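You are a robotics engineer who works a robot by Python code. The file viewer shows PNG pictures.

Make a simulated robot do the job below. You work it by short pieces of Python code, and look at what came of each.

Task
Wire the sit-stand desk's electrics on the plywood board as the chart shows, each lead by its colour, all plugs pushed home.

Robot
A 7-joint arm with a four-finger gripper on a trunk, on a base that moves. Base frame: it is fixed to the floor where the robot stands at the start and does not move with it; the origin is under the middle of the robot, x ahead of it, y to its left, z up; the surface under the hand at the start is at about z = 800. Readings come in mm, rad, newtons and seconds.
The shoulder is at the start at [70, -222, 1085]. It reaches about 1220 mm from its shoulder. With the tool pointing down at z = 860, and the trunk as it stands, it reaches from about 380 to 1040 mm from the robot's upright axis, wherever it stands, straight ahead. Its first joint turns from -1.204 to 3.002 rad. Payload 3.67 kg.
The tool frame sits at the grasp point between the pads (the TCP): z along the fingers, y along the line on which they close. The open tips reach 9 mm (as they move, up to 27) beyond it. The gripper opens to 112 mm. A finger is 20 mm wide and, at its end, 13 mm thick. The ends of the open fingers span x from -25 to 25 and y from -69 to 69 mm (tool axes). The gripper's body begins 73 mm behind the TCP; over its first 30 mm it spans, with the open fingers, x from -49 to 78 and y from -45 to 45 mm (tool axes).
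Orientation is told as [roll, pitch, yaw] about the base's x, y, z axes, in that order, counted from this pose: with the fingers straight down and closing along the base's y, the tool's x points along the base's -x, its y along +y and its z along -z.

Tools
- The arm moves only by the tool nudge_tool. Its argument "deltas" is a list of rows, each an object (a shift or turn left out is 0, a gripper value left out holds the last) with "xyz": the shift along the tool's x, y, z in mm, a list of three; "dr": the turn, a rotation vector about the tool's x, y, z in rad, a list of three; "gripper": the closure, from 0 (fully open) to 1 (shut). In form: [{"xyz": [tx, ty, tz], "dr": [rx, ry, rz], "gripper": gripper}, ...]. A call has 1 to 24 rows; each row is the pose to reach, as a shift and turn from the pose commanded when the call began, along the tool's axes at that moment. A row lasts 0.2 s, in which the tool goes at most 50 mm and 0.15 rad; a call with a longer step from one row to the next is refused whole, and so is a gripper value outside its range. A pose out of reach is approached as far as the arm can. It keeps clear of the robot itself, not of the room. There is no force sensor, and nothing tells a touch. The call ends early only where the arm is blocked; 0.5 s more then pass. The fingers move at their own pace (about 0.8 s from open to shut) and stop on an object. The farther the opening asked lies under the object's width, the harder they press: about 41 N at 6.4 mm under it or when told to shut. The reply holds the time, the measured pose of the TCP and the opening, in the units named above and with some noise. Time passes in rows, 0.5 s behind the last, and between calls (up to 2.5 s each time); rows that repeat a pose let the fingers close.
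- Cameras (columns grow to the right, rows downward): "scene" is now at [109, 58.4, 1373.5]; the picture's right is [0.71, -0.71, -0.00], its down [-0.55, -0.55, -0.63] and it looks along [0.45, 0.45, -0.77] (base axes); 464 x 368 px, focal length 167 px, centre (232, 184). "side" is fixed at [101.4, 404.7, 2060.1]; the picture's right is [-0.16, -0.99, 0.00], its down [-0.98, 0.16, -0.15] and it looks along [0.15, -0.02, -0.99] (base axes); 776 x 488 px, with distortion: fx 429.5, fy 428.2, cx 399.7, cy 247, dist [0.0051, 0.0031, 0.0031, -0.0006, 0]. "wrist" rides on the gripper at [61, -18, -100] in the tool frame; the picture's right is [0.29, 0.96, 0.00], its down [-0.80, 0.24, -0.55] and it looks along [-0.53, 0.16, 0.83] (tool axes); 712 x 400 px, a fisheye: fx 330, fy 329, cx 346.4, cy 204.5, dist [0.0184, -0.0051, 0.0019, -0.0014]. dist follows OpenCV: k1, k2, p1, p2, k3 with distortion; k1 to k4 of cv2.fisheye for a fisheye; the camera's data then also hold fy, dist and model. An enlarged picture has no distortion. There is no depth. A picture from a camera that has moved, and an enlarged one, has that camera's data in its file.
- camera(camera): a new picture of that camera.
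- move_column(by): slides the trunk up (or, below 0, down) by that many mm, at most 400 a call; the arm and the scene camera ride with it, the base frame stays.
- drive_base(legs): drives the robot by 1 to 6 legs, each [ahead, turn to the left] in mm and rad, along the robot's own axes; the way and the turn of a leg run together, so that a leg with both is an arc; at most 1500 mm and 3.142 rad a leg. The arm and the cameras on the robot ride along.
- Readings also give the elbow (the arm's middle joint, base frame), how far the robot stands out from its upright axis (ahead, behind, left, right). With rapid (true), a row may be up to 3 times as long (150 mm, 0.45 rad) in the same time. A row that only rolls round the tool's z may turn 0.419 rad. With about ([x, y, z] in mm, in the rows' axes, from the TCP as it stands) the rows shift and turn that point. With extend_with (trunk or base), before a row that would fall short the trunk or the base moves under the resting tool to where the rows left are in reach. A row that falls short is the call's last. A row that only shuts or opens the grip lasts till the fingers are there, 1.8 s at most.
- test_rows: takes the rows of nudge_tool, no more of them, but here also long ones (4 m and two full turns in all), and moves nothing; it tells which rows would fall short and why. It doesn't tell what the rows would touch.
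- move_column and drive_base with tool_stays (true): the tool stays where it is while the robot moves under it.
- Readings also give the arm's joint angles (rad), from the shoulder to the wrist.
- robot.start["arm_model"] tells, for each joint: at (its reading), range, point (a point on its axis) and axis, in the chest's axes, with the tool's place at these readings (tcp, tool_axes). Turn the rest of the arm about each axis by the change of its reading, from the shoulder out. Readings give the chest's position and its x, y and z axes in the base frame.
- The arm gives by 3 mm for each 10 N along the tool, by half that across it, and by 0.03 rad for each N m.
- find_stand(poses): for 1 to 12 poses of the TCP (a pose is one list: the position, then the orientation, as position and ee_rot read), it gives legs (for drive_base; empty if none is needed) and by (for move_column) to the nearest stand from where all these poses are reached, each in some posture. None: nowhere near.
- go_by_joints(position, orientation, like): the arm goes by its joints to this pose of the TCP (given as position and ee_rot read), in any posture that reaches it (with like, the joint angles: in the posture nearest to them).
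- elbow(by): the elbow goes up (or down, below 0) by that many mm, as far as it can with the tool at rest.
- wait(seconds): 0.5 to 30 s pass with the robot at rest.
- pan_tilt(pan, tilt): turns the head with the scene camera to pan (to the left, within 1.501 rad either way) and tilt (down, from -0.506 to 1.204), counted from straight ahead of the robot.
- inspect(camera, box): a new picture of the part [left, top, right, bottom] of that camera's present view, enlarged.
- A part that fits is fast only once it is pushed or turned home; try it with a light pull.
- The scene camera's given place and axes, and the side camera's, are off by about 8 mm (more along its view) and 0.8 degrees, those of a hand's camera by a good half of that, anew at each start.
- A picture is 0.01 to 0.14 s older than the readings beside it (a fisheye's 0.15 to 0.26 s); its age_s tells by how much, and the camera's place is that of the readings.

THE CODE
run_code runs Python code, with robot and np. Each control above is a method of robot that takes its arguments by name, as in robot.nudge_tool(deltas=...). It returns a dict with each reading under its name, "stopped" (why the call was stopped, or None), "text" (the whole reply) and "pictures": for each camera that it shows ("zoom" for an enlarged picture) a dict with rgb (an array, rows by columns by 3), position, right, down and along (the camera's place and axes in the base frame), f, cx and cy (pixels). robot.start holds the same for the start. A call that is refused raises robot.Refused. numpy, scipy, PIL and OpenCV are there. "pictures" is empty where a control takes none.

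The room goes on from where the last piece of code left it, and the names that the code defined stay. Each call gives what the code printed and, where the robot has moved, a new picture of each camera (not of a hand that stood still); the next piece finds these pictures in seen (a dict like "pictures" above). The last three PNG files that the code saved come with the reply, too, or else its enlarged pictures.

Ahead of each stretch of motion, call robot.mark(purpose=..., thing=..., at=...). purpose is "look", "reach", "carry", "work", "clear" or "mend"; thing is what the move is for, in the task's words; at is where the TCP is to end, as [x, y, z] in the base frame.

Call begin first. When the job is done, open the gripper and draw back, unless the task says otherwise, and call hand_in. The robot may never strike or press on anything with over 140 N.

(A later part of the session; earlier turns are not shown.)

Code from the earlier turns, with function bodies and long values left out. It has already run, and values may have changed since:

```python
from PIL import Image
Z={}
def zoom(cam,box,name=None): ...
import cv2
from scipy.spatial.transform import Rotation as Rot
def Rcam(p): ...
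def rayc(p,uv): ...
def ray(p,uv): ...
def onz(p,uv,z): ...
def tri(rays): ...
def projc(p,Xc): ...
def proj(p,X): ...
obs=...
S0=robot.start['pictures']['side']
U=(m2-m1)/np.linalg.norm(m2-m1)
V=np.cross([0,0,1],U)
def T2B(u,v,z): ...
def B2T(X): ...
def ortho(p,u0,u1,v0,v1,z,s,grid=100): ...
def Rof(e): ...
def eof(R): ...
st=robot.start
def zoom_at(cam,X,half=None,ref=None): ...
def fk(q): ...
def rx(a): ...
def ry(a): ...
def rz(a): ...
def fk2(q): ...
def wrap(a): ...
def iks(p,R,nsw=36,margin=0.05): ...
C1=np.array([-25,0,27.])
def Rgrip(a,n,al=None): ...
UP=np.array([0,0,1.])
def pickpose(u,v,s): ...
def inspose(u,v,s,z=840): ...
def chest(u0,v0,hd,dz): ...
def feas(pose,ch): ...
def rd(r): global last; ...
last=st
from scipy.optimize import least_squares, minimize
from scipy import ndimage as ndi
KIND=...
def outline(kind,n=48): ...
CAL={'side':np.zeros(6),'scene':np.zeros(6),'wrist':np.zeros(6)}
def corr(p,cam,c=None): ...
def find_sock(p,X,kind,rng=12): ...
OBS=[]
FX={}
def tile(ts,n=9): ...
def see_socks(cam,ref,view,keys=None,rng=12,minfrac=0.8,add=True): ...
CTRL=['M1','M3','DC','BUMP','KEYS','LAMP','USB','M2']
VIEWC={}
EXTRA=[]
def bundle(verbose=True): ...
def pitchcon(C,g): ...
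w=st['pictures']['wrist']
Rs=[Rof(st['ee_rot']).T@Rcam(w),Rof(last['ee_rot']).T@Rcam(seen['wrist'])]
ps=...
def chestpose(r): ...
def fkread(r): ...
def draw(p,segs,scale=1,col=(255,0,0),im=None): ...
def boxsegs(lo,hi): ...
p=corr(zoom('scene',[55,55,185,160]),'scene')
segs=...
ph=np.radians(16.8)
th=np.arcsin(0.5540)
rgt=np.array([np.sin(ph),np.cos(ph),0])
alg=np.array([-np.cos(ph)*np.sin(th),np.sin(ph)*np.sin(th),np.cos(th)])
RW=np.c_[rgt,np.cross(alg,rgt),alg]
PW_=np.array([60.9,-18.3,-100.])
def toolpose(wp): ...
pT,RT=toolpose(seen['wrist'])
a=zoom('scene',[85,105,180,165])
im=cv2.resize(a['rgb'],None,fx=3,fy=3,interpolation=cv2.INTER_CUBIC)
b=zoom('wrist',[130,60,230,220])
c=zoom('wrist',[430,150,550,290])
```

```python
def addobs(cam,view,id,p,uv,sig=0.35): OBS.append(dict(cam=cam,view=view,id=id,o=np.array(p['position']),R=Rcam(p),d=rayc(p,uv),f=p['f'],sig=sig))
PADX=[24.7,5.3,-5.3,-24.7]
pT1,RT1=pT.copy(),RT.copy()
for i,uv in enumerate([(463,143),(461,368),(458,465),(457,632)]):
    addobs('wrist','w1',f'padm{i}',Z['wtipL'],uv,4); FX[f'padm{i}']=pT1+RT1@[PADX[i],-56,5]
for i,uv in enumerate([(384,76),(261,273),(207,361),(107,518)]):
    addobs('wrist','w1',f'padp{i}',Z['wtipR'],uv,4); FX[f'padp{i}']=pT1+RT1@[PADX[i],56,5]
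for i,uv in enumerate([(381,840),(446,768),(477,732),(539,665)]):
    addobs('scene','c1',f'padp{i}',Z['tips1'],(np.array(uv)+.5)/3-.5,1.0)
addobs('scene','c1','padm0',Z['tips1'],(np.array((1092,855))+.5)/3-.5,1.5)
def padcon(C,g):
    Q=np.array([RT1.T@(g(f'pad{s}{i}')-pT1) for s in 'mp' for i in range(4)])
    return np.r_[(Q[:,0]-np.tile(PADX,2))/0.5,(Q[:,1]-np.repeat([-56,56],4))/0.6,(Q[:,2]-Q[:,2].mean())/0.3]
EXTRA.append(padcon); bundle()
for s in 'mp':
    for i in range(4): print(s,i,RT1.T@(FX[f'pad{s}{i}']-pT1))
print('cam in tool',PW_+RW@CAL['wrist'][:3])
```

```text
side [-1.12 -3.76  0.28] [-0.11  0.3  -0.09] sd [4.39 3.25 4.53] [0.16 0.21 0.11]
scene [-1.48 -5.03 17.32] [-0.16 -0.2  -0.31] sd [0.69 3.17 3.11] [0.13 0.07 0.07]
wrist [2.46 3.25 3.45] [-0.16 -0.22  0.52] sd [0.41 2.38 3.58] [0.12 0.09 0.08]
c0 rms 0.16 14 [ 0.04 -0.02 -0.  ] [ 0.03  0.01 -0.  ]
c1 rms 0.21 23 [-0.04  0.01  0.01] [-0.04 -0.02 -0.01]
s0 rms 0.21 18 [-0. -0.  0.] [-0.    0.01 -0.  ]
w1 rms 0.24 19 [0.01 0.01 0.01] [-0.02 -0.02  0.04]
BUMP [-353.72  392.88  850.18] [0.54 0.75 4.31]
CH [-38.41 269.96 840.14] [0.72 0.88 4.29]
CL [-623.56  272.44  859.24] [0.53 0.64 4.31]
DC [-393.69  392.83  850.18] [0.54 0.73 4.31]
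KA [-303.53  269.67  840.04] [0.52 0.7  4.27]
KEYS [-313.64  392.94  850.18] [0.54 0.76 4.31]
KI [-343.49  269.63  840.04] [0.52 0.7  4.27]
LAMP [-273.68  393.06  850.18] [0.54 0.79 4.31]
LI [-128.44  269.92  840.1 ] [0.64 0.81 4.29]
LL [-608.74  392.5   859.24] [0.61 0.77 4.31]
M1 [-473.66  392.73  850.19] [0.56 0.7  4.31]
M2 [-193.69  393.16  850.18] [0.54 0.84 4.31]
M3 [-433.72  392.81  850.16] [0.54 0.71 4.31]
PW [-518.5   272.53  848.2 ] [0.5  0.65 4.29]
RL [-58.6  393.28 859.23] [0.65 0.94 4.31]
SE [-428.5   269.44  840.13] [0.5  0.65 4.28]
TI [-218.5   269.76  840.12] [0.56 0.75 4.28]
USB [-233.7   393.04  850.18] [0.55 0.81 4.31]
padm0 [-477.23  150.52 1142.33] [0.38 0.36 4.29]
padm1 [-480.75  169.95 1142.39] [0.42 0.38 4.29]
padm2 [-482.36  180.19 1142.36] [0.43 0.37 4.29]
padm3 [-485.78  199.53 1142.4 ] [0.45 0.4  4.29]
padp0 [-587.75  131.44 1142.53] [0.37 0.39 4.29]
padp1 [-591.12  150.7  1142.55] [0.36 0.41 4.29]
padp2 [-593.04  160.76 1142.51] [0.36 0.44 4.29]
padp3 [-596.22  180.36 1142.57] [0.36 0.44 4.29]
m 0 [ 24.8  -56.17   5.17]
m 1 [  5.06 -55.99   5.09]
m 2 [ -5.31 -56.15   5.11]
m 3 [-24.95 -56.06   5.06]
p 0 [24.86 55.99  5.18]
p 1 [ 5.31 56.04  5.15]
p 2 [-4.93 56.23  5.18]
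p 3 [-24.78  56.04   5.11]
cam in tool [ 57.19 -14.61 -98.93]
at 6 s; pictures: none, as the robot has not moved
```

```python
from scipy.spatial.transform import Slerp
ALPHA=np.radians(20)
def Tdir(deg): d=np.radians(deg); return U*np.cos(d)+V*np.sin(d)
def solve(pose,r=None,sw=(0.2,1.1),near=None):
    r=r or last; c,Rc=chestpose(r); p,R=pose
    out=[s for s in iks(Rc.T@(p-c),Rc.T@R,nsw=72,margin=0.1) if sw[0]<=s[0]<=sw[1] and s[1][0]>0]
    return out
def jpath(qa,qb,n=11,r=None):
    c,Rc=chestpose(r or last); pa=fk2(qa)[0];pb=fk2(qb)[0]
    for t in np.linspace(0,1,n):
        q=qa+(qb-qa)*t; p,R,e,w_=fk2(q); d=(pb-pa)/np.linalg.norm(pb-pa); dev=np.linalg.norm((p-pa)-d*((p-pa)@d))
        print(round(t,1),'tcp',B2T(c+Rc@p).round(),'wrist',B2T(c+Rc@w_).round(),'elbow',B2T(c+Rc@e).round(),'z',B2T(Rc@R[:,2]),'dev',round(dev))
Rp=Rgrip(U,UP); ph1=T2B(-150,470,930)-Rp@C1
for s in solve((ph1,Rp),sw=(0,1)): print(round(s[0],2),s[1])
qa=np.array(last['joint angles'])
qb=[s[1] for s in solve((ph1,Rp),sw=(0.3,0.4)) if s[1][5]<0][0]
jpath(qa,qb)
```

```text
0.0 [ 2.32 -0.26  0.24  1.66 -0.96 -1.57 -0.54]
0.0 [ 2.32 -0.26  0.24  1.66  2.19  1.57  2.6 ]
0.09 [ 2.31 -0.2   0.29  1.66 -1.01 -1.63 -0.51]
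0.09 [ 2.31 -0.2   0.29  1.66  2.13  1.63  2.64]
0.17 [ 2.29 -0.14  0.35  1.66 -1.06 -1.69 -0.47]
0.17 [ 2.29 -0.14  0.35  1.66  2.08  1.69  2.67]
0.26 [ 2.26 -0.08  0.41  1.66 -1.12 -1.74 -0.44]
0.26 [ 2.26 -0.08  0.41  1.66  2.03  1.74  2.7 ]
0.35 [ 2.24 -0.03  0.47  1.66 -1.17 -1.81 -0.41]
0.35 [ 2.24 -0.03  0.47  1.66  1.98  1.81  2.73]
0.44 [ 2.21  0.03  0.53  1.66 -1.22 -1.87 -0.39]
0.44 [2.21 0.03 0.53 1.66 1.93 1.87 2.75]
0.0 tcp [-536.  166. 1150.] wrist [-536.  166. 1371.] elbow [ -64.  263. 1381.] z [-0.  0. -1.] dev 0
0.1 tcp [-612.  247. 1123.] wrist [-545.  195. 1328.] elbow [ -72.  263. 1381.] z [-0.3   0.24 -0.92] dev 115
0.2 tcp [-673.  309. 1122.] wrist [-549.  225. 1285.] elbow [ -78.  262. 1380.] z [-0.56  0.38 -0.73] dev 200
0.3 tcp [-715.  335. 1124.] wrist [-546.  256. 1243.] elbow [ -84.  261. 1380.] z [-0.77  0.35 -0.54] dev 247
0.4 tcp [-732.  326. 1106.] wrist [-537.  288. 1203.] elbow [ -90.  260. 1380.] z [-0.88  0.17 -0.44] dev 255
0.5 tcp [-713.  300. 1055.] wrist [-522.  319. 1165.] elbow [ -95.  259. 1379.] z [-0.86 -0.09 -0.5 ] dev 241
0.6 tcp [-650.  284.  980.] wrist [-502.  351. 1131.] elbow [-100.  258. 1379.] z [-0.66 -0.3  -0.68] dev 231
0.7 tcp [-542.  296.  907.] wrist [-477.  382. 1101.] elbow [-105.  257. 1380.] z [-0.29 -0.39 -0.87] dev 223
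0.8 tcp [-406.  342.  869.] wrist [-447.  413. 1075.] elbow [-109.  256. 1380.] z [ 0.19 -0.32 -0.93] dev 191
0.9 tcp [-270.  407.  888.] wrist [-413.  442. 1054.] elbow [-113.  255. 1381.] z [ 0.64 -0.16 -0.75] dev 114
1.0 tcp [-167.  470.  963.] wrist [-375.  470. 1038.] elbow [-116.  253. 1382.] z [ 0.94 -0.   -0.34] dev 0
at 6 s; pictures: none, as the robot has not moved
```

```python
print(B2T(onz(corr(Z['p_whiteL'],'side'),proj(Z['p_whiteL'],T2B(-592,467,806))[0],806)))
Rp=Rgrip(-U,UP); ph1=T2B(-500,470,910)-Rp@C1
for s in solve((ph1,Rp),sw=(0.3,1.2)): 
    if s[1][5]<0: print(round(s[0],2),s[1])
qb=[s[1] for s in solve((ph1,Rp),sw=(0.6,0.65)) if s[1][5]<0][0]
jpath(qa,qb)
```

```text
[-587.43  462.73  806.  ]
0.35 [ 2.26  0.09  0.38  1.77  1.52 -0.79  0.55]
0.44 [ 2.23  0.15  0.44  1.77  1.46 -0.72  0.56]
0.52 [ 2.2   0.21  0.51  1.77  1.4  -0.65  0.58]
0.61 [ 2.17  0.26  0.57  1.77  1.33 -0.59  0.6 ]
0.7 [ 2.13  0.32  0.64  1.77  1.24 -0.52  0.64]
0.79 [ 2.09  0.37  0.71  1.77  1.14 -0.45  0.69]
0.87 [ 2.04  0.41  0.79  1.77  1.02 -0.39  0.77]
0.96 [ 1.98  0.46  0.87  1.77  0.86 -0.33  0.89]
1.05 [ 1.93  0.5   0.96  1.77  0.64 -0.29  1.06]
1.13 [ 1.86  0.53  1.05  1.77  0.37 -0.25  1.29]
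0.0 tcp [-536.  166. 1150.] wrist [-536.  166. 1371.] elbow [ -64.  263. 1381.] z [-0.  0. -1.] dev 0
0.1 tcp [-565.  210. 1114.] wrist [-532.  202. 1333.] elbow [ -57.  266. 1378.] z [-0.15  0.04 -0.99] dev 37
0.2 tcp [-587.  258. 1084.] wrist [-523.  239. 1295.] elbow [ -49.  269. 1374.] z [-0.29  0.09 -0.95] dev 66
0.3 tcp [-601.  305. 1058.] wrist [-509.  274. 1257.] elbow [ -41.  272. 1371.] z [-0.42  0.14 -0.9 ] dev 88
0.4 tcp [-606.  349. 1036.] wrist [-489.  309. 1219.] elbow [ -32.  275. 1367.] z [-0.53  0.18 -0.83] dev 101
0.5 tcp [-604.  389. 1017.] wrist [-465.  342. 1182.] elbow [ -23.  278. 1363.] z [-0.63  0.21 -0.75] dev 105
0.6 tcp [-594.  421. 1000.] wrist [-435.  373. 1146.] elbow [ -14.  280. 1360.] z [-0.72  0.22 -0.66] dev 102
0.7 tcp [-577.  446.  985.] wrist [-401.  402. 1112.] elbow [  -4.  282. 1356.] z [-0.8   0.2  -0.57] dev 90
0.8 tcp [-553.  462.  970.] wrist [-363.  428. 1079.] elbow [   6.  284. 1353.] z [-0.86  0.16 -0.49] dev 69
0.9 tcp [-522.  470.  956.] wrist [-321.  451. 1048.] elbow [  16.  285. 1349.] z [-0.91  0.09 -0.41] dev 39
1.0 tcp [-483.  470.  943.] wrist [-275.  470. 1018.] elbow [  26.  287. 1346.] z [-0.94  0.   -0.34] dev 0
at 6 s; pictures: none, as the robot has not moved
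```

```python
pc=corr(seen['scene'],'scene')
for uv in [(186,303),(172,284),(178,268),(160,311)]: print(uv,B2T(onz(pc,uv,0)))
ps=corr(S0,'side')
print('table corner',B2T(onz(ps,(131,339),800)),B2T(onz(pc,(140,210),800)),B2T(onz(pc,(199,125),800)))
for uv in [(120,197),(158,225),(160,240),(495,485)]: print(uv,B2T(onz(corr(Z['s7'],'side'),uv,0)))
a=zoom('scene',[0,150,220,324])
```

```text
(186, 303) [-596.23   18.47    0.  ]
(172, 284) [-739.75  103.89    0.  ]
(178, 268) [-743.4   213.78    0.  ]
(160, 311) [-746.53  -57.5     0.  ]
table corner [-699.22  946.64  800.  ] [-705.34  195.94  800.  ] [-719.19  951.3   800.  ]
(120, 197) [-593.74   38.57    0.  ]
(158, 225) [-594.27  -10.43    0.  ]
(160, 240) [-605.52  -20.64    0.  ]
(495, 485) [-608.48 -442.73    0.  ]
at 6 s; pictures: 106_zoom.png
```

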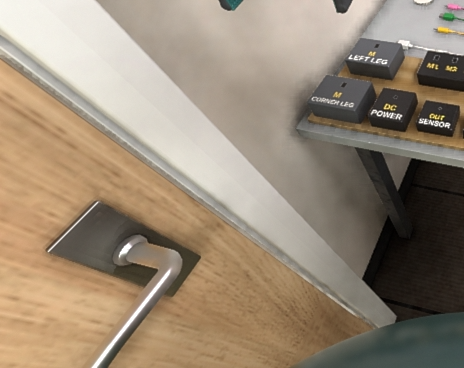

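```python
CMD=[None,None]
def mark(purpose,thing,at): robot.mark(purpose=purpose,thing=thing,at=[float(round(x)) for x in at])
def goj(p,R,like=None):
    kw=dict(position=[float(x) for x in p],orientation=[float(x) for x in eof(R)])
    if like is not None: kw['like']=[float(x) for x in like]
    r=rd(robot.go_by_joints(**kw)); CMD[0],CMD[1]=np.array(p),np.array(R); return r
def snap():
    global WP,SP,DP
    WP=robot.camera(camera='wrist')['pictures']['wrist']; SP=robot.camera(camera='scene')['pictures']['scene']; DP=robot.camera(camera='side')['pictures']['side']
    return toolpose(WP)
def status():
    p,R=snap()
    print('t',last['time_s'],'tcp',B2T(p),'cam-cmd',B2T(p-CMD[0]),'rot(mrad)',B2T(Rot.from_matrix(R@CMD[1].T).as_rotvec())*1000,'read-cmd',B2T(np.array(last['position'])-CMD[0]),'fk-cmd',B2T(fkread(last)[0]-CMD[0]),'w',last['gripper_width'])
    print('  q',last['joint angles'],'elbow',B2T(last['elbow']).round(),'chest z',last['chest position'][2])
    return p,R
mark('reach','white lead',T2B(-560,463,835))
r=goj(ph1,Rp,qb); print(r['text']); status()
t2,o2=see_socks('wrist',WP,'w2',rng=10)
Image.fromarray(tile(t2)).save('det.png'); bundle()
for s in 'mp':
    for i in range(4): print(s,i,RT1.T@(FX[f'pad{s}{i}']-pT1))
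print('cam in tool',PW_+RW@CAL['wrist'][:3])
```

```text
time_s: 10.2
position: [-24.8, 672.9, 942.5]
ee_rot: [-0.013, 1.222, -0.773]
gripper_width: 112.1
joint angles: [2.154, 0.283, 0.597, 1.773, 1.295, -0.564, 0.621]
elbow: [225.5, 186.6, 1336.4]
trunk travel left (down, up): [-533.0, 307.0]
robot x, y, heading: [-348.0, -47.8, 0.978]
stands out: [846.0, 280.0, 300.0, 434.0]
chest position: [-346.2, -42.9, 1085.9]
chest axes: [[0.5578, 0.83, -0.0002], [-0.83, 0.5578, 0.0], [0.0001, 0.0001, 1.0]]
head pan, tilt: [0.03, 0.799]
t 10.2 tcp [-483.48  470.58  942.22] cam-cmd [-0.3   0.58 -0.51] rot(mrad) [-6.56 -0.48  1.17] read-cmd [ 0.48 -0.52 -0.23] fk-cmd [-0.31  0.53  0.04] w 112.1
  q [2.154, 0.283, 0.597, 1.773, 1.295, -0.564, 0.621] elbow [  34.  291. 1336.] chest z 1085.9
side [-1.63 -2.8   2.94] [-0.09  0.31 -0.16] sd [4.25 3.17 1.45] [0.16 0.2  0.1 ]
scene [-1.53 -3.76 19.24] [-0.17 -0.22 -0.35] sd [0.67 1.09 0.83] [0.1  0.06 0.06]
wrist [2.6  1.94 5.72] [-0.14 -0.17  0.47] sd [0.4  0.43 0.66] [0.08 0.08 0.07]
c0 rms 0.18 14 [-0.02 -0.06  0.02] [ 0.19 -0.1   0.03]
c1 rms 0.19 23 [ 0.01  0.06 -0.01] [-0.2   0.1  -0.04]
s0 rms 0.26 18 [-0. -0.  0.] [-0.    0.01 -0.01]
w1 rms 0.27 19 [-0.09 -0.02 -0.2 ] [ 0.16 -0.49  0.15]
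w2 rms 0.36 2 [0.1  0.02 0.21] [-0.17  0.47 -0.11]
BUMP [-353.96  392.66  848.  ] [0.35 0.6  0.66]
CH [-38.67 270.17 838.04] [0.58 0.75 0.77]
CL [-623.43  271.95  857.21] [0.38 0.48 0.66]
DC [-393.9   392.57  848.  ] [0.35 0.58 0.66]
KA [-303.68  269.59  837.91] [0.34 0.54 0.65]
KEYS [-313.91  392.77  848.  ] [0.36 0.62 0.66]
KI [-343.6   269.49  837.91] [0.34 0.54 0.66]
LAMP [-273.97  392.94  848.  ] [0.37 0.64 0.66]
LI [-128.67  270.03  837.98] [0.48 0.68 0.74]
LL [-608.74  391.94  857.14] [0.42 0.54 0.65]
M1 [-473.84  392.37  848.02] [0.36 0.53 0.65]
M2 [-193.95  393.13  848.  ] [0.38 0.7  0.66]
M3 [-433.92  392.5   847.99] [0.34 0.55 0.65]
PW [-518.5  272.2  846.1] [0.32 0.46 0.67]
RL [-58.99 393.39 857.13] [0.52 0.8  0.66]
SE [-428.58  269.22  838.  ] [0.31 0.48 0.65]
TI [-218.69  269.77  837.98] [0.4  0.6  0.68]
USB [-234.01  392.96  848.01] [0.38 0.67 0.66]
padm0 [-477.28  150.52 1139.89] [0.37 0.36 0.68]
padm1 [-480.8   169.94 1139.94] [0.42 0.38 0.69]
padm2 [-482.41  180.19 1139.9 ] [0.43 0.37 0.69]
padm3 [-485.84  199.52 1139.94] [0.44 0.4  0.68]
padp0 [-587.77  131.36 1140.08] [0.35 0.39 0.67]
padp1 [-591.15  150.62 1140.09] [0.34 0.41 0.66]
padp2 [-593.08  160.67 1140.06] [0.35 0.45 0.66]
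padp3 [-596.27  180.27 1140.11] [0.35 0.44 0.65]
m 0 [ 24.8  -56.13   7.61]
m 1 [  5.06 -55.95   7.55]
m 2 [ -5.31 -56.1    7.57]
m 3 [-24.95 -56.     7.51]
p 0 [24.93 56.02  7.63]
p 1 [ 5.38 56.08  7.6 ]
p 2 [-4.85 56.28  7.63]
p 3 [-24.71  56.1    7.56]
cam in tool [ 57.07 -14.43 -96.31]
at 10 s; pictures: scene, wrist, side, det.png
```

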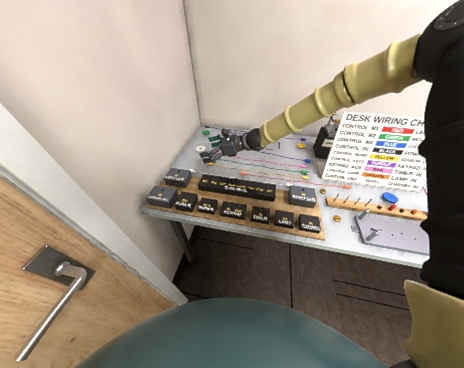

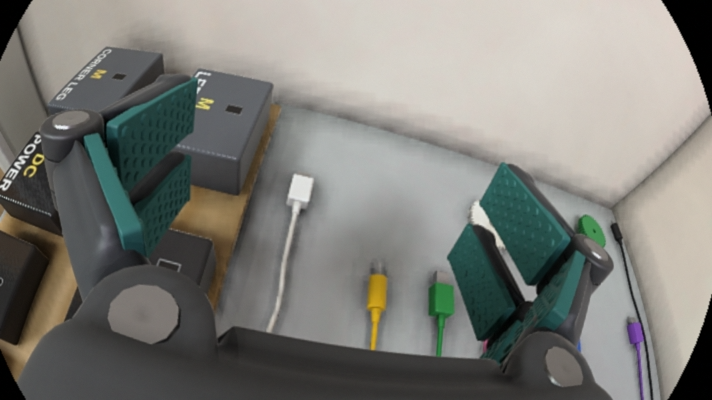

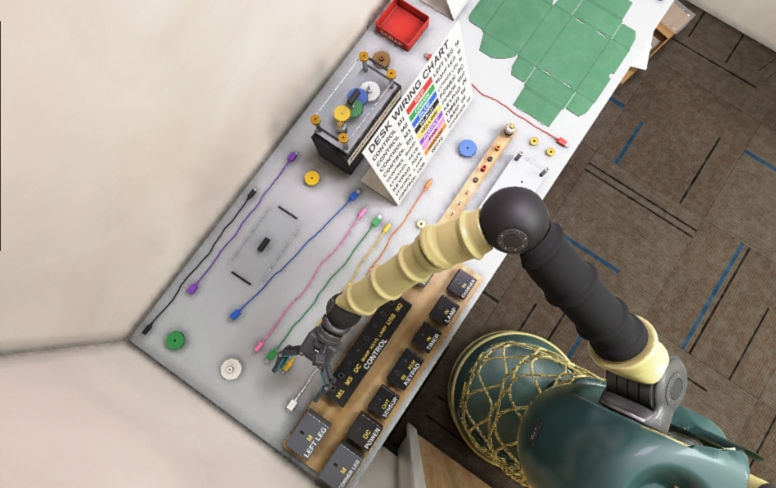

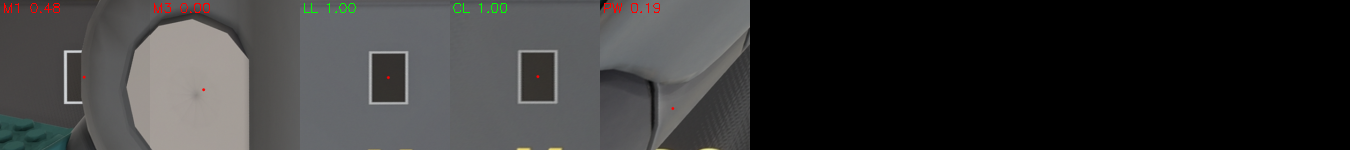

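```python
def rbox(x0,x1,w,h,r):
    ds=np.array([[a,b,c] for a in(0,.5,1) for b in(0,.5,1) for c in(0,.5,1) if a+b+c>0],float); ds/=np.linalg.norm(ds,axis=1)[:,None]
    out=[]
    for sx,x in((-1,x0+r),(1,x1-r)):
        for sy in(-1,1):
            for sz in(-1,1): out.append(np.array([x,sy*(w/2-r),sz*(h/2-r)])+r*ds*[sx,sy,sz])
    return np.vstack(out)
def lathe(prof,n=24):
    t=np.linspace(0,2*np.pi,n,endpoint=False); return np.vstack([np.c_[x+0*t,r*np.cos(t),r*np.sin(t)] for x,r in prof])
# plug frame: origin front face centre, x to the tip, y wide side, z up when lying
DIM={'M':dict(w=18,h=14,tl=12,tw=12,th=8),'U':dict(w=18,h=14,tl=8,tw=12,th=4.5),'D':dict(w=14,h=14,tl=9,tw=5.5,th=5.5),'J':dict(w=14,h=14,tl=13,tw=3.5,th=3.5)}
def plugmodel(kind,d=None):
    d=d or DIM[kind]; L=d.get('L',26)
    if kind in 'MU': return rbox(-L,0,d['w'],d['h'],1.5),rbox(-1,d['tl'],d['tw'],d['th'],0.6)
    r=d['w']/2; rt=d['tw']/2
    return lathe([(-L,r-.8),(-L+.8,r),(-.8,r),(0,r-.8)]),lathe([(0,rt)]+[(d['tl']-rt+rt*np.sin(a),rt*np.cos(a)) for a in np.linspace(0,1.45,6)])
def hullsamples(p,X,step):
    q=proj(p,X); h=cv2.convexHull(q.astype(np.float32),returnPoints=False).ravel(); cen=q[h].mean(0)
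    S=[]
    for i,j in zip(h,np.roll(h,-1)):
        e=q[j]-q[i]; L=np.linalg.norm(e)
        if L<1e-6: continue
        n=np.array([e[1],-e[0]])/L
        if n@(q[i]-cen)<0: n=-n
        m=max(1,int(round(L/step)))
        for t in (np.arange(m)+.5)/m: S.append((i,j,t,n[0],n[1],min(1,L/m/step)))
    return np.array(S),q[h]
def fitplug(views,kind,o0,R0_,sig,rng=(3,1.5,0.8,0.6),parts=(0,1),d=None,fitdims=(),mask=None):
    "views: corrected pictures; sig: prior sd of (x,y,z,rx,ry,rz) in the plug's axes"
    d0=dict(d or DIM[kind]); d0.setdefault('L',26); x=np.zeros(6+len(fitdims)); sig=np.r_[sig,[3]*len(fitdims)]
    labs=[ndi.gaussian_filter(cv2.cvtColor(p['rgb'],cv2.COLOR_RGB2LAB).astype(float),(0.7,0.7,0)) for p in views]
    def model(x):
        dd=dict(d0)
        for k,v in zip(fitdims,x[6:]): dd[k]=d0[k]+v
        R=R0_@Rot.from_rotvec(x[3:6]).as_matrix(); o=o0+R0_@x[:3]
        return [m@R.T+o for m in plugmodel(kind,dd)],o,R,dd
    for rg in rng:
        Ms,o,R,dd=model(x); data=[]
        for vi,(p,lab) in enumerate(zip(views,labs)):
            sc=p['f']/((o-p['position'])@Rcam(p)[:,2]); hulls=[hullsamples(p,M,max(1.0*sc,1.5)) for M in Ms]
            for pi in parts:
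                S=hulls[pi][0]; M=Ms[pi]; i=S[:,0].astype(int); j=S[:,1].astype(int); t=S[:,2:3]; N=S[:,3:5]
                X3=M[i]*(1-t)+M[j]*t; q=proj(p,X3); ok=np.ones(len(q),bool)
                if pi==1: ok&=np.array([cv2.pointPolygonTest(hulls[0][1].astype(np.float32),(float(a),float(b)),True)<-0.7*sc for a,b in q])
                if mask is not None: ok&=mask(p,X3,q)
                ts=np.linspace(-rg*sc-1,rg*sc+1,41); Q=q[:,None]+ts[None,:,None]*N[:,None]
                pr=np.stack([ndi.map_coordinates(lab[...,c],[Q[...,1],Q[...,0]],order=1,mode='nearest') for c in range(3)],-1)
                g=np.linalg.norm(np.gradient(pr,ts,axis=1)*[1,2,2],axis=2); gw=g*np.exp(-0.5*(ts/(1.2*ts[-1]))**2)
                k=gw.argmax(1); gm=g[np.arange(len(k)),k]; ok&=(k>0)&(k<40)&(gm>2.5)
                kk=np.clip(k,1,39); ar=np.arange(len(k)); den=g[ar,kk-1]-2*g[ar,kk]+g[ar,kk+1]
                off=ts[kk]+np.clip(0.5*(g[ar,kk-1]-g[ar,kk+1])/np.where(abs(den)>1e-6,den,1),-.5,.5)*(ts[1]-ts[0])
                wt=np.sqrt(S[:,5]*np.minimum(gm/8,1))/np.hypot(0.5,0.25*sc)
                if ok.any(): data.append((vi,pi,i[ok],j[ok],t[ok],N[ok],(q+off[:,None]*N)[ok],wt[ok]))
        def res(x):
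            Ms=model(x)[0]
            return np.concatenate([((proj(views[vi],Ms[pi][i]*(1-t)+Ms[pi][j]*t)-tg)*N).sum(1)*wt for vi,pi,i,j,t,N,tg,wt in data]+[np.repeat(x/sig,9)])
        x=least_squares(res,x,loss='cauchy',f_scale=1.0 if rg<1.2 else 2.5).x
    Ms,o,R,dd=model(x); return o,R,dd,x
def showplug(p,kind,o,R,d=None,size=440,span=70,extra=None,cen=None):
    sc=p['f']/((o-p['position'])@Rcam(p)[:,2]); c=proj(p,o-R[:,0]*8 if cen is None else cen)[0]; k=size/(span*sc)
    A=np.array([[k,0,size/2-k*c[0]],[0,k,size/2-k*c[1]]]); im=cv2.warpAffine(p['rgb'],A,(size,size),flags=cv2.INTER_CUBIC)
    ov=im.copy()
    for m in plugmodel(kind,d):
        q=proj(p,m@R.T+o)*k+A[:,2]; h=cv2.convexHull(np.round(q*16).astype(np.int32)); cv2.polylines(ov,[h],True,(0,255,255),1,cv2.LINE_AA,4)
    for s in (extra or []):
        q=proj(p,s)*k+A[:,2]; cv2.polylines(ov,[np.round(q*16).astype(np.int32)],False,(255,0,0),1,cv2.LINE_AA,4)
    return cv2.addWeighted(im,0.4,ov,0.6,0)
def zc(cam,X,span=70):
    ref={'wrist':WP,'scene':SP,'side':DP}[cam]; pc=corr(ref,cam); H,W=ref['rgb'].shape[:2]
    dist=np.linalg.norm(X-pc['position'])
    return corr(zoom_at(cam,X,half=max(W/12,ref['f']*span/2/dist*(W/H if cam!='wrist' else 1.2)),ref=pc),cam)
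def Rflat(deg): a=Tdir(deg); return np.c_[a,np.cross(UP,a),UP]
def tdeg(a): return float(np.degrees(np.arctan2(a@V,a@U)))
o0=T2B(-600,462.5,806); vs=[zc(c,o0+8*U) for c in('wrist','side','scene')]
o,R,dd,x=fitplug(vs,'U',o0,Rflat(180),[3,3,3,.05,.05,.1],fitdims=('w','h','L','tl','tw','th'))
print(B2T(o),tdeg(R[:,0]),dd,x)
Image.fromarray(np.hstack([showplug(p,'U',o,R,dd) for p in vs])).save('fit.png')
```

```text
[-595.96  459.72  806.95] 178.87268150641586 {'w': np.float64(17.914761378219836), 'h': np.float64(13.31294373297115), 'tl': np.float64(9.12138309104245), 'tw': np.float64(12.025353371678467), 'th': np.float64(3.2867734908588746), 'L': np.float64(25.76150925574503)} [-4.04  2.78  0.95 -0.03  0.01 -0.02 -0.09 -0.69 -0.24  1.12  0.03 -1.21]
at 10 s; pictures: fit.png
```

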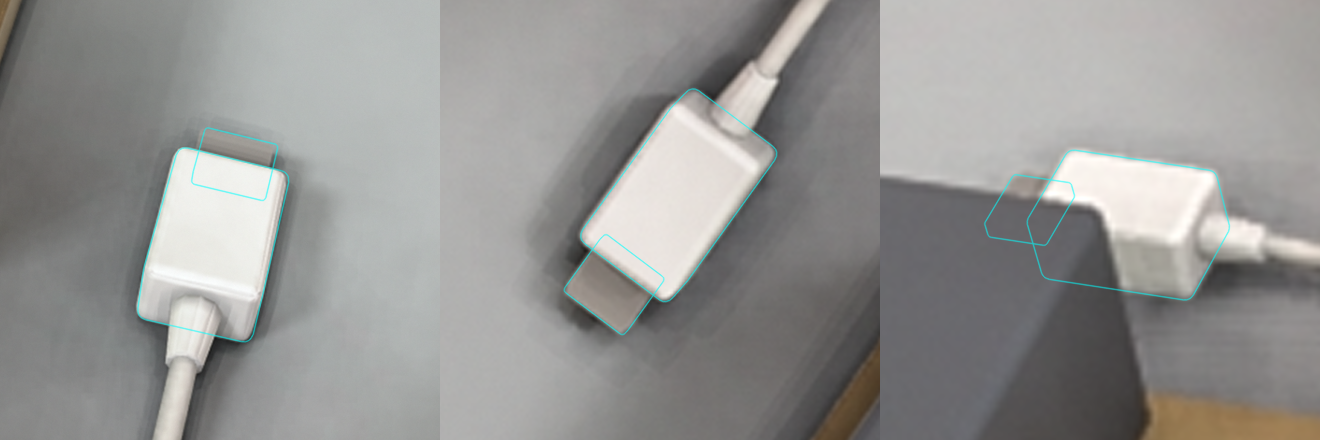

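```python
DIM['U']['tl']=9
pT,RT=toolpose(WP)
p=zc('scene',pT-RT[:,2]*90,300)
segs=boxsegs((-49,-45,-103),(78,45,-73))
Image.fromarray(draw(p,[s@RT.T+pT for s in segs],2.5)).save('ov.png')
p=zc('side',T2B(-450,420,830),400)
im=ortho(p,-680,-300,340,500,848,3,grid=20); Image.fromarray(im).save('map.png')
p=zc('side',pT-RT[:,2]*90,300)
Image.fromarray(draw(p,[s@RT.T+pT for s in segs],1.5)).save('ov2.png')
```

```text
at 10 s; pictures: ov.png, map.png, ov2.png
```

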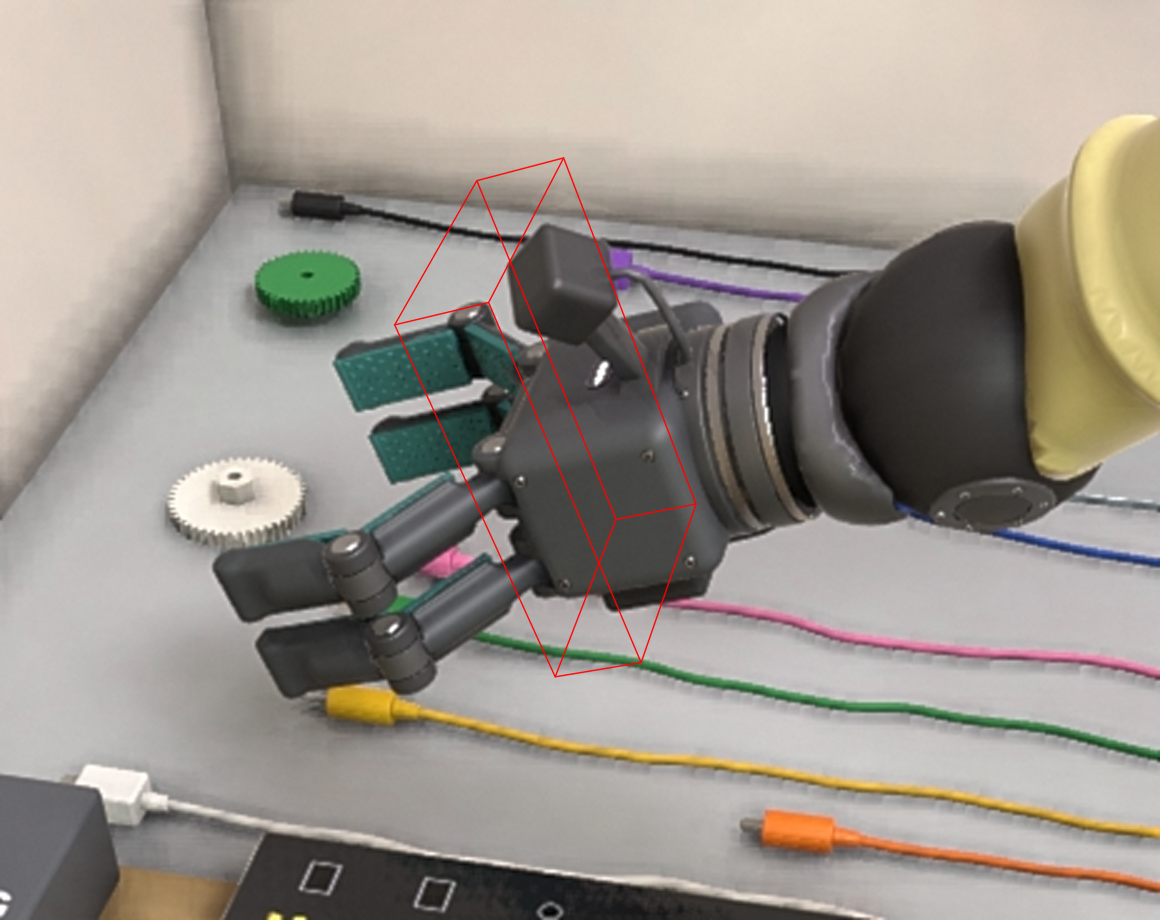

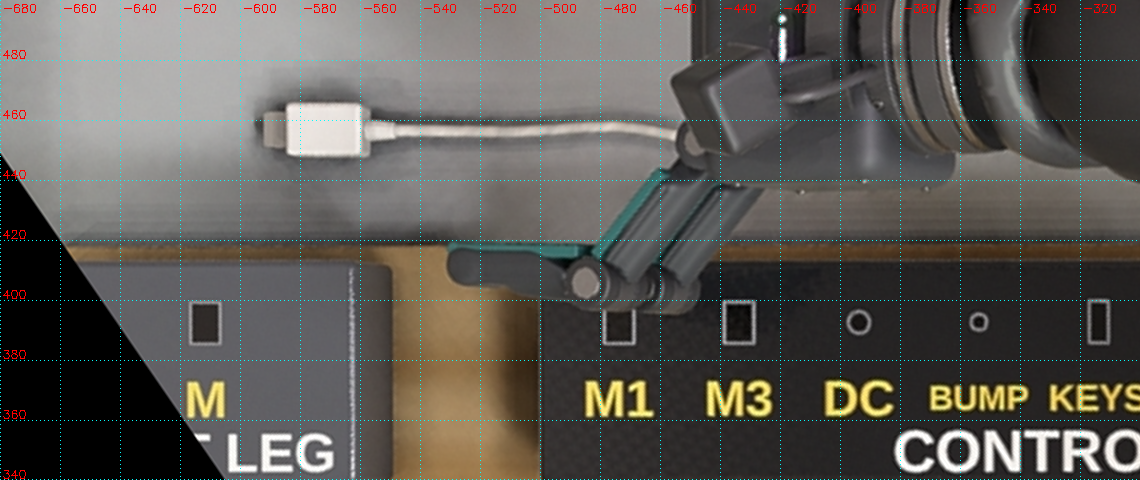

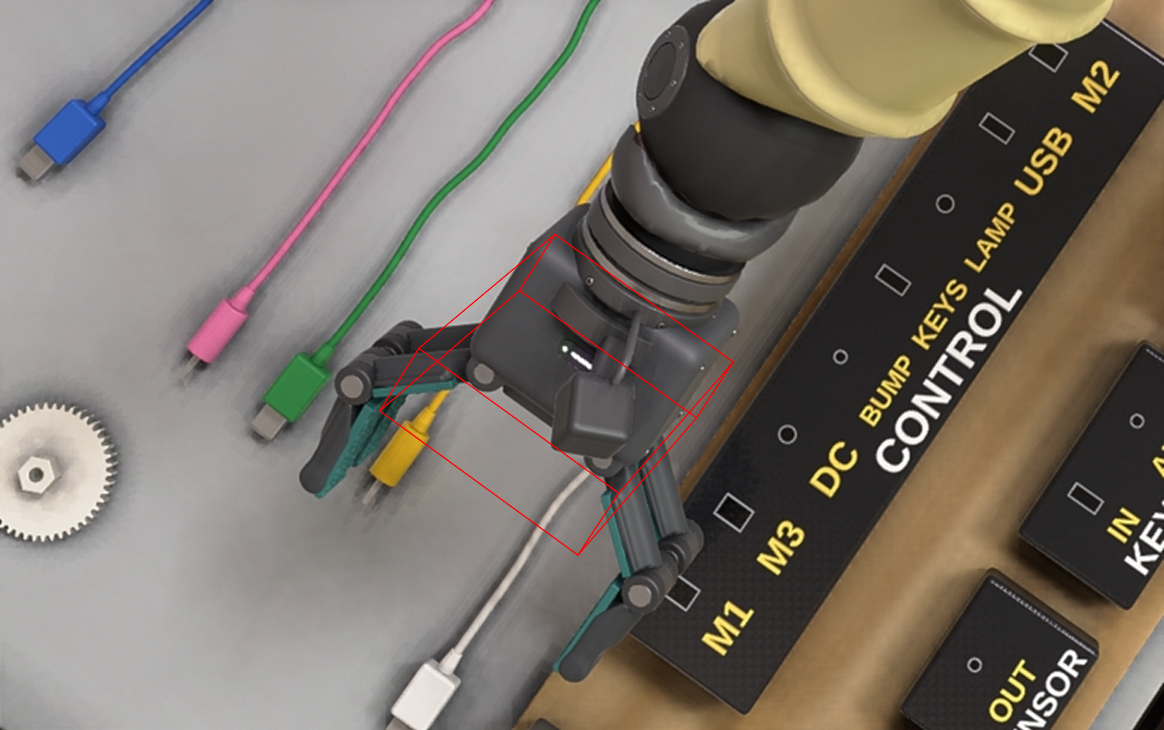

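```python
from scipy.interpolate import PchipInterpolator
GR=[0.0]
def gw(w): return float(np.clip(1-w/112.1,0,1))
def mkpath(wps,v=35,om=0.13,nmin=2,ease=True):
    Ps=np.array([CMD[0]]+[w[0] for w in wps]); Rs=Rot.from_matrix(np.array([CMD[1]]+[w[1] for w in wps]))
    dl=np.maximum(np.maximum(np.linalg.norm(np.diff(Ps,axis=0),axis=1)/v,(Rs[1:]*Rs[:-1].inv()).magnitude()/om),1e-3)
    s=np.r_[0,np.cumsum(dl)]; fp=PchipInterpolator(s,np.array([B2T(p) for p in Ps])) if len(Ps)>2 else None
    sl=Slerp(s,Rs)
    ss=np.linspace(0,s[-1],400)
    PP=np.array([T2B(*x) for x in fp(ss)]) if fp else Ps[0]+np.outer(ss/s[-1],Ps[1]-Ps[0])
    RR=sl(ss); c=np.r_[0,np.cumsum(np.maximum(np.maximum(np.linalg.norm(np.diff(PP,axis=0),axis=1)/v,(RR[1:]*RR[:-1].inv()).magnitude()/om),1e-9))]
    n=max(nmin,int(np.ceil(c[-1]))+(2 if ease and c[-1]>1.5 else 0))
    w=np.ones(n)
    if ease and n>=4: w[0]=0.5;w[-1]=0.3;w[-2]=0.7
    cc=np.cumsum(w)/w.sum()*c[-1]; si=np.minimum(np.interp(cc,c,ss),s[-1])
    return [(np.array([np.interp(x,ss,PP[:,k]) for k in range(3)]),sl(x).as_matrix()) for x in si]
def torows(path,base,gs=None):
    rows=[]
    for i,(p,R) in enumerate(path):
        d=dict(xyz=[float(x) for x in base[1].T@(p-base[0])],dr=[float(x) for x in Rot.from_matrix(base[1].T@R).as_rotvec()])
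        if gs is not None and gs[i] is not None: d['gripper']=float(gs[i])
        rows.append(d)
    return rows
def run(path,gs=None,test=True):
    gs=list(gs) if gs is not None else [None]*len(path); gs+=[None]*(len(path)-len(gs))
    nch=int(np.ceil(len(path)/24)); k=int(np.ceil(len(path)/nch))
    for i in range(0,len(path),k):
        rows=torows(path[i:i+k],CMD,gs[i:i+k])
        if test:
            t=robot.test_rows(deltas=rows)['text']
            if not t.startswith('every row'): print('TEST:',t); raise RuntimeError('not reachable')
        r=rd(robot.nudge_tool(deltas=rows))
        for g in gs[i:i+k]:
            if g is not None: GR[0]=g
        if r['stopped']:
            print(r['text']); raise RuntimeError('stopped')
        CMD[0],CMD[1]=path[i:i+k][-1]
    return r
def move(wps,g=None,**kw): return run(mkpath(wps,**kw),[g])
def grip(g): return run([(CMD[0],CMD[1])],[g],test=False)
TT=26.0
def grasp_pose(o,deg,al=19,back=19.5,dz=1.5,zt=800.1):
    a=Tdir(deg); R=Rgrip(a,UP,np.radians(al)); c=o-a*back; c[2]=zt+dz
    return c-R@np.array([-25,0,TT]),R
PL=dict(o=o,R=R,kind='U')
pg,Rg=grasp_pose(o+V*0.3,181.5)
mark('reach','white lead',pg)
r=move([(pg+UP*22+U*6,Rg)],g=gw(32),v=20); print(r['text']); status()
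```

```text
time_s: 12.3
position: [-80.9, 716.8, 855.4]
ee_rot: [-0.01, 1.239, -0.746]
gripper_width: 31.9
joint angles: [1.962, 0.194, 0.672, 1.658, 1.367, -0.536, 0.48]
elbow: [213.8, 254.5, 1257.4]
joints allow a turn about the tool's z of: [2.443, -5.411]
trunk travel left (down, up): [-533.0, 307.0]
robot x, y, heading: [-348.0, -47.8, 0.978]
stands out: [813.0, 280.0, 300.0, 386.0]
chest position: [-345.9, -43.2, 1086.0]
chest axes: [[0.5578, 0.83, -0.0001], [-0.83, 0.5578, 0.0004], [0.0004, -0.0001, 1.0]]
head pan, tilt: [0.03, 0.799]
t 12.3 tcp [-554.49  462.34  855.24] cam-cmd [-0.46  1.37 -0.46] rot(mrad) [-5.87 -0.3   0.46] read-cmd [ 0.45  1.52 -0.3 ] fk-cmd [1.19 1.94 0.05] w 31.9
  q [1.962, 0.194, 0.672, 1.658, 1.367, -0.536, 0.48] elbow [ -21.  332. 1257.] chest z 1086.0
at 12 s; pictures: scene, wrist, side
```

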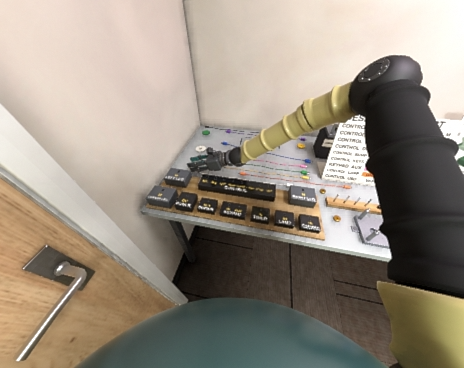

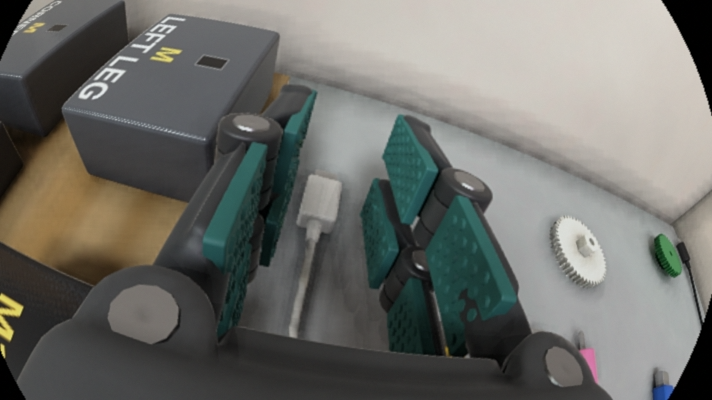

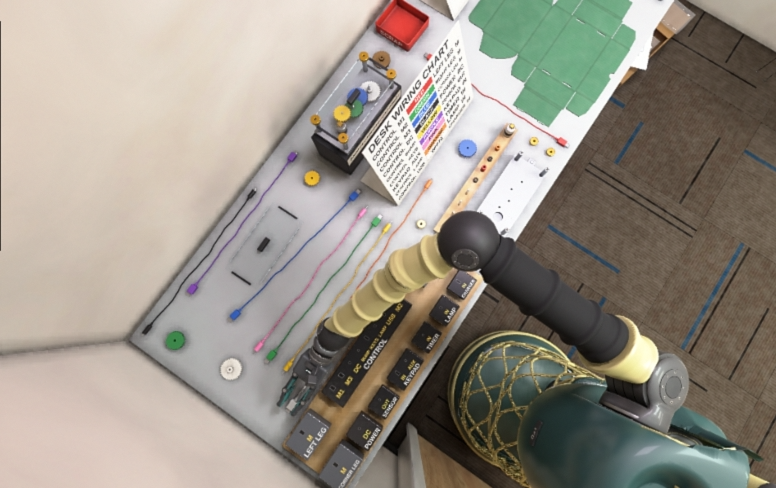

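```python
t2,o2=see_socks('wrist',WP,'w3',keys=['LL','CL'],rng=4); print(o2); bundle(False); print(VIEWC['w3'],CAL['wrist'])
pT,RT=toolpose(WP)
def padsegs(w,T,pT,RT):
    return [np.array([[5*sx,w/2*sy,T-45],[5*sx,w/2*sy,T],[25*sx,w/2*sy,T],[25*sx,w/2*sy,T-45]])@RT.T+pT for sx in(1,-1) for sy in(1,-1)]
pw=corr(zoom('wrist',[255,70,465,300]),'wrist'); Z['g32']=pw
im=draw(pw,padsegs(31.9,26,pT,RT),1.5); Image.fromarray(im).save('ov.png')
vs=[zc(c,o+8*U) for c in('wrist','side','scene')]
o2_,R2,dd,x=fitplug(vs[:1],'U',o,R,[3,3,.3,.02,.02,.1],parts=(0,))
print(B2T(o2_),tdeg(R2[:,0]))
Image.fromarray(np.hstack([showplug(p,'U',o2_,R2,span=90,extra=padsegs(31.9,26,pT,RT)) for p in vs])).save('fit.png')
```

```text
{'LL': array([-1.13,  0.5 ]), 'CL': array([-1.13,  0.12])}
[-0.33  0.17 -0.05 -0.   -0.   -0.  ] [ 2.33  2.22  5.33 -0.   -0.    0.01]
[-596.52  460.33  806.87] 179.39333381593227
at 12 s; pictures: ov.png, fit.png
```

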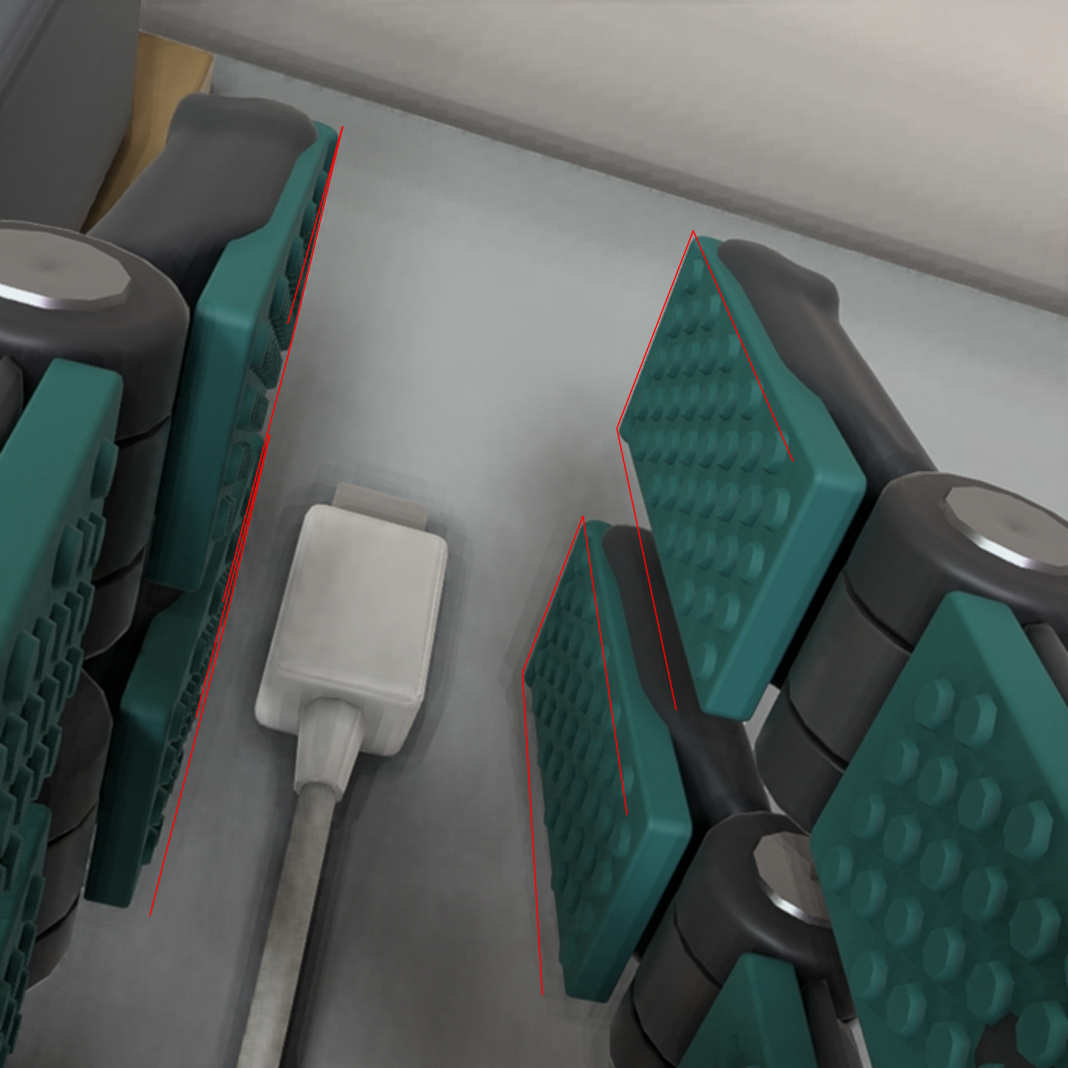

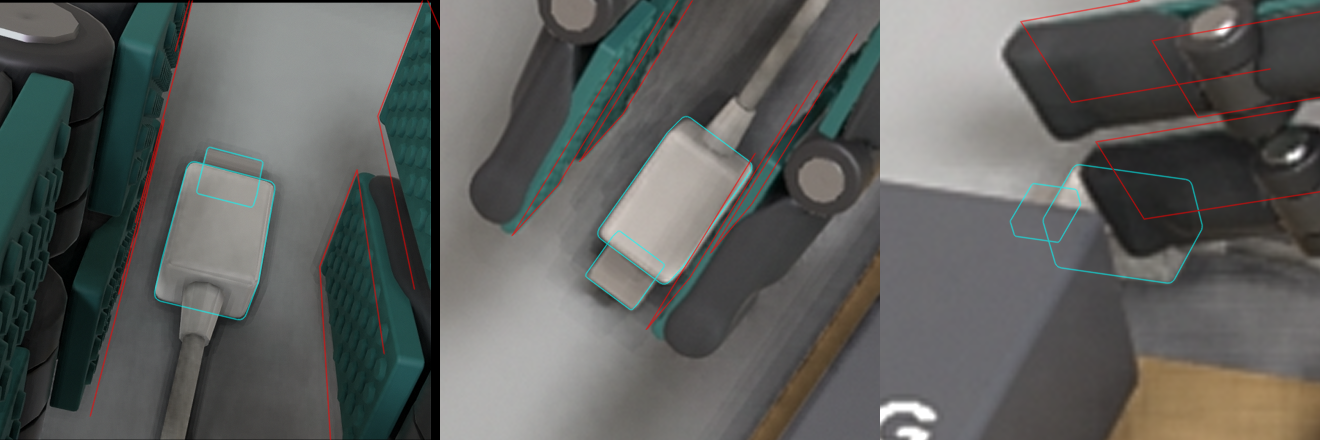

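```python
TT=26.5
err=pT-CMD[0]
pg,Rg=grasp_pose(o2_+V*0.2,181.2)
mark('reach','white lead',pg)
path=mkpath([(pg-err,Rg)],v=9)
r=run(path+[path[-1],path[-1]],[None]*(len(path)+1)+[1.0]); pT,RT=status()
vs=[zc(c,o+8*U,110) for c in('wrist','side','scene')]
Image.fromarray(np.hstack([showplug(p,'U',o2_,R2,span=100,extra=padsegs(18,TT,pT,RT)) for p in vs])).save('fit.png')
```

```text
t 13.9 tcp [-560.2   458.92  833.51] cam-cmd [-0.55 -1.   -0.82] rot(mrad) [-4.7   1.66 -3.08] read-cmd [-1.2   0.33  0.58] fk-cmd [ 0.84  0.81 -0.25] w 18.2
  q [1.92, 0.192, 0.688, 1.646, 1.389, -0.518, 0.435] elbow [ -22.  336. 1237.] chest z 1086.0
at 14 s; pictures: scene, wrist, side, fit.png
```

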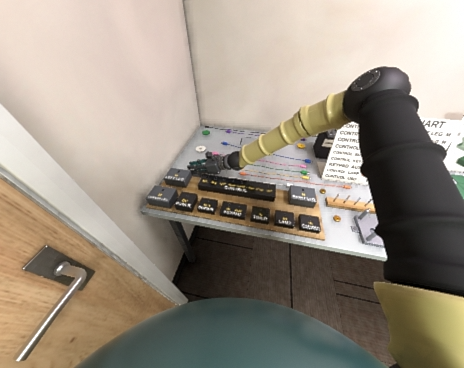

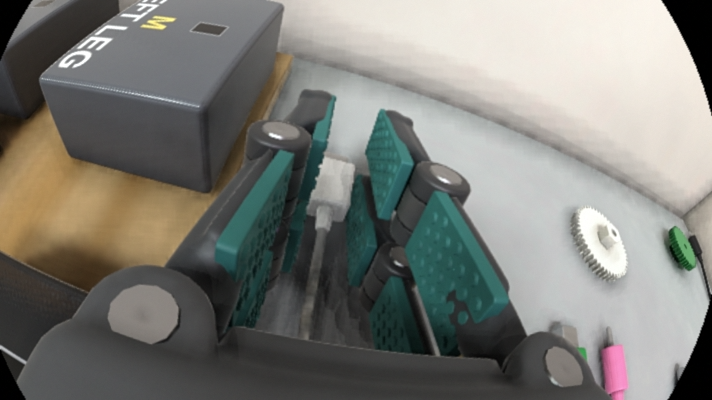

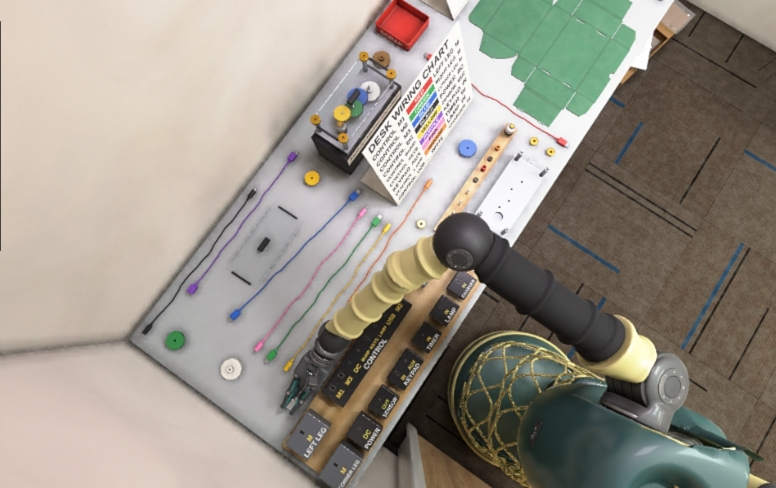

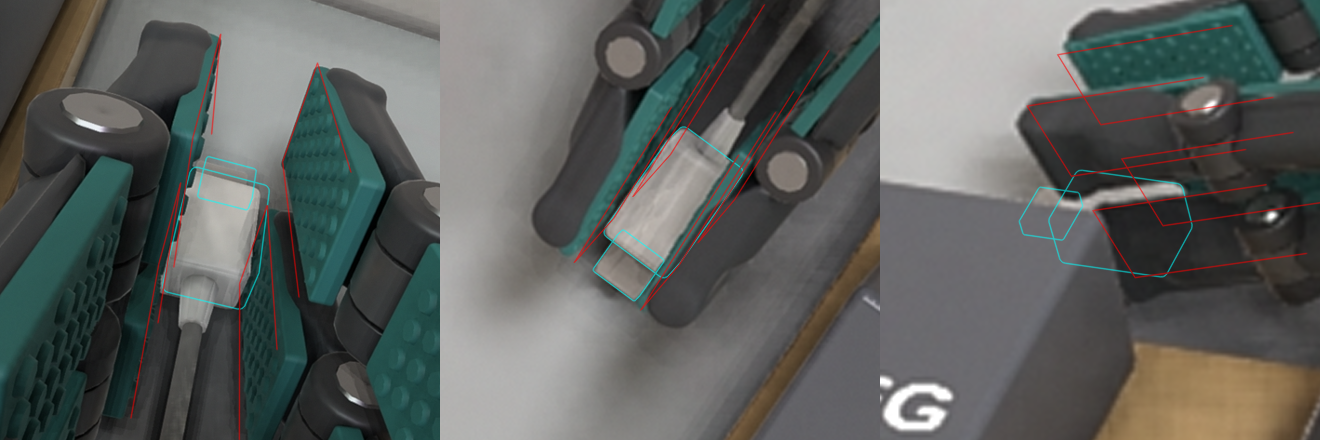

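```python
def inhand_fit(kind,ot,Rt_,cams=('wrist',),sig=(1.5,1.0,0.7,.02,.03,.05),parts=(0,1),show=True,rng=(2,1.2,0.8,0.6)):
    pT,RT=toolpose(WP); o=pT+RT@ot; R=RT@Rt_
    vs=[zc(c,o-R[:,0]*8,70) for c in('wrist','side','scene')]
    use=[v for v,c in zip(vs,('wrist','side','scene')) if c in cams]
    o,R,dd,x=fitplug(use,kind,o,R,list(sig),parts=parts,rng=rng)
    if show: Image.fromarray(np.hstack([showplug(p,kind,o,R,span=70) for p in vs])).save('fit.png')
    print('fit',x[:3],np.degrees(x[3:]))
    return RT.T@(o-pT),RT.T@R,vs
ot=RT.T@(o2_-pT); Rt_=RT.T@R2; print(ot,Rt_)
ot,Rt_,vs=inhand_fit('U',ot,Rt_,cams=('wrist','side')); print(ot,Rt_)
ROWDEG=tdeg(FX['M2']-FX['M1']); print(ROWDEG)
def insert_pose(S,lean,ot,Rt_,h):
    n=Tdir(lean); a=-UP; Rp=np.c_[a,np.cross(n,a),n]; R=Rp@Rt_.T
    return S+UP*h-R@ot,R
ph,Rh=insert_pose(FX['USB'],180+ROWDEG,ot,Rt_,9+25)
def slerpR(Ra,Rb,t): return Ra@Rot.from_rotvec(Rot.from_matrix(Ra.T@Rb).as_rotvec()*t).as_matrix()
p0,R0c=CMD
wps=[(p0+UP*45+V*3,R0c),(T2B(-440,470,960),slerpR(R0c,Rh,0.4)),(ph+UP*45+V*45-U*20,slerpR(R0c,Rh,0.9)),(ph,Rh)]
path=mkpath(wps); print(len(path))
print(robot.test_rows(deltas=torows(path,CMD))['text'])
```

```text
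[-13.44   2.18  42.95] [[ 0.31 -0.02  0.95]
 [ 0.03 -1.   -0.03]
 [ 0.95  0.04 -0.31]]
fit [ 0.42 -0.08 -1.93] [-0.12  0.54 -0.85]
[-15.14   2.33  43.94] [[ 0.3  -0.02  0.95]
 [ 0.04 -1.   -0.03]
 [ 0.95  0.05 -0.3 ]]
0.16295181290791472
16
every row is in reach
at 14 s; pictures: scene, wrist, side, fit.png
```

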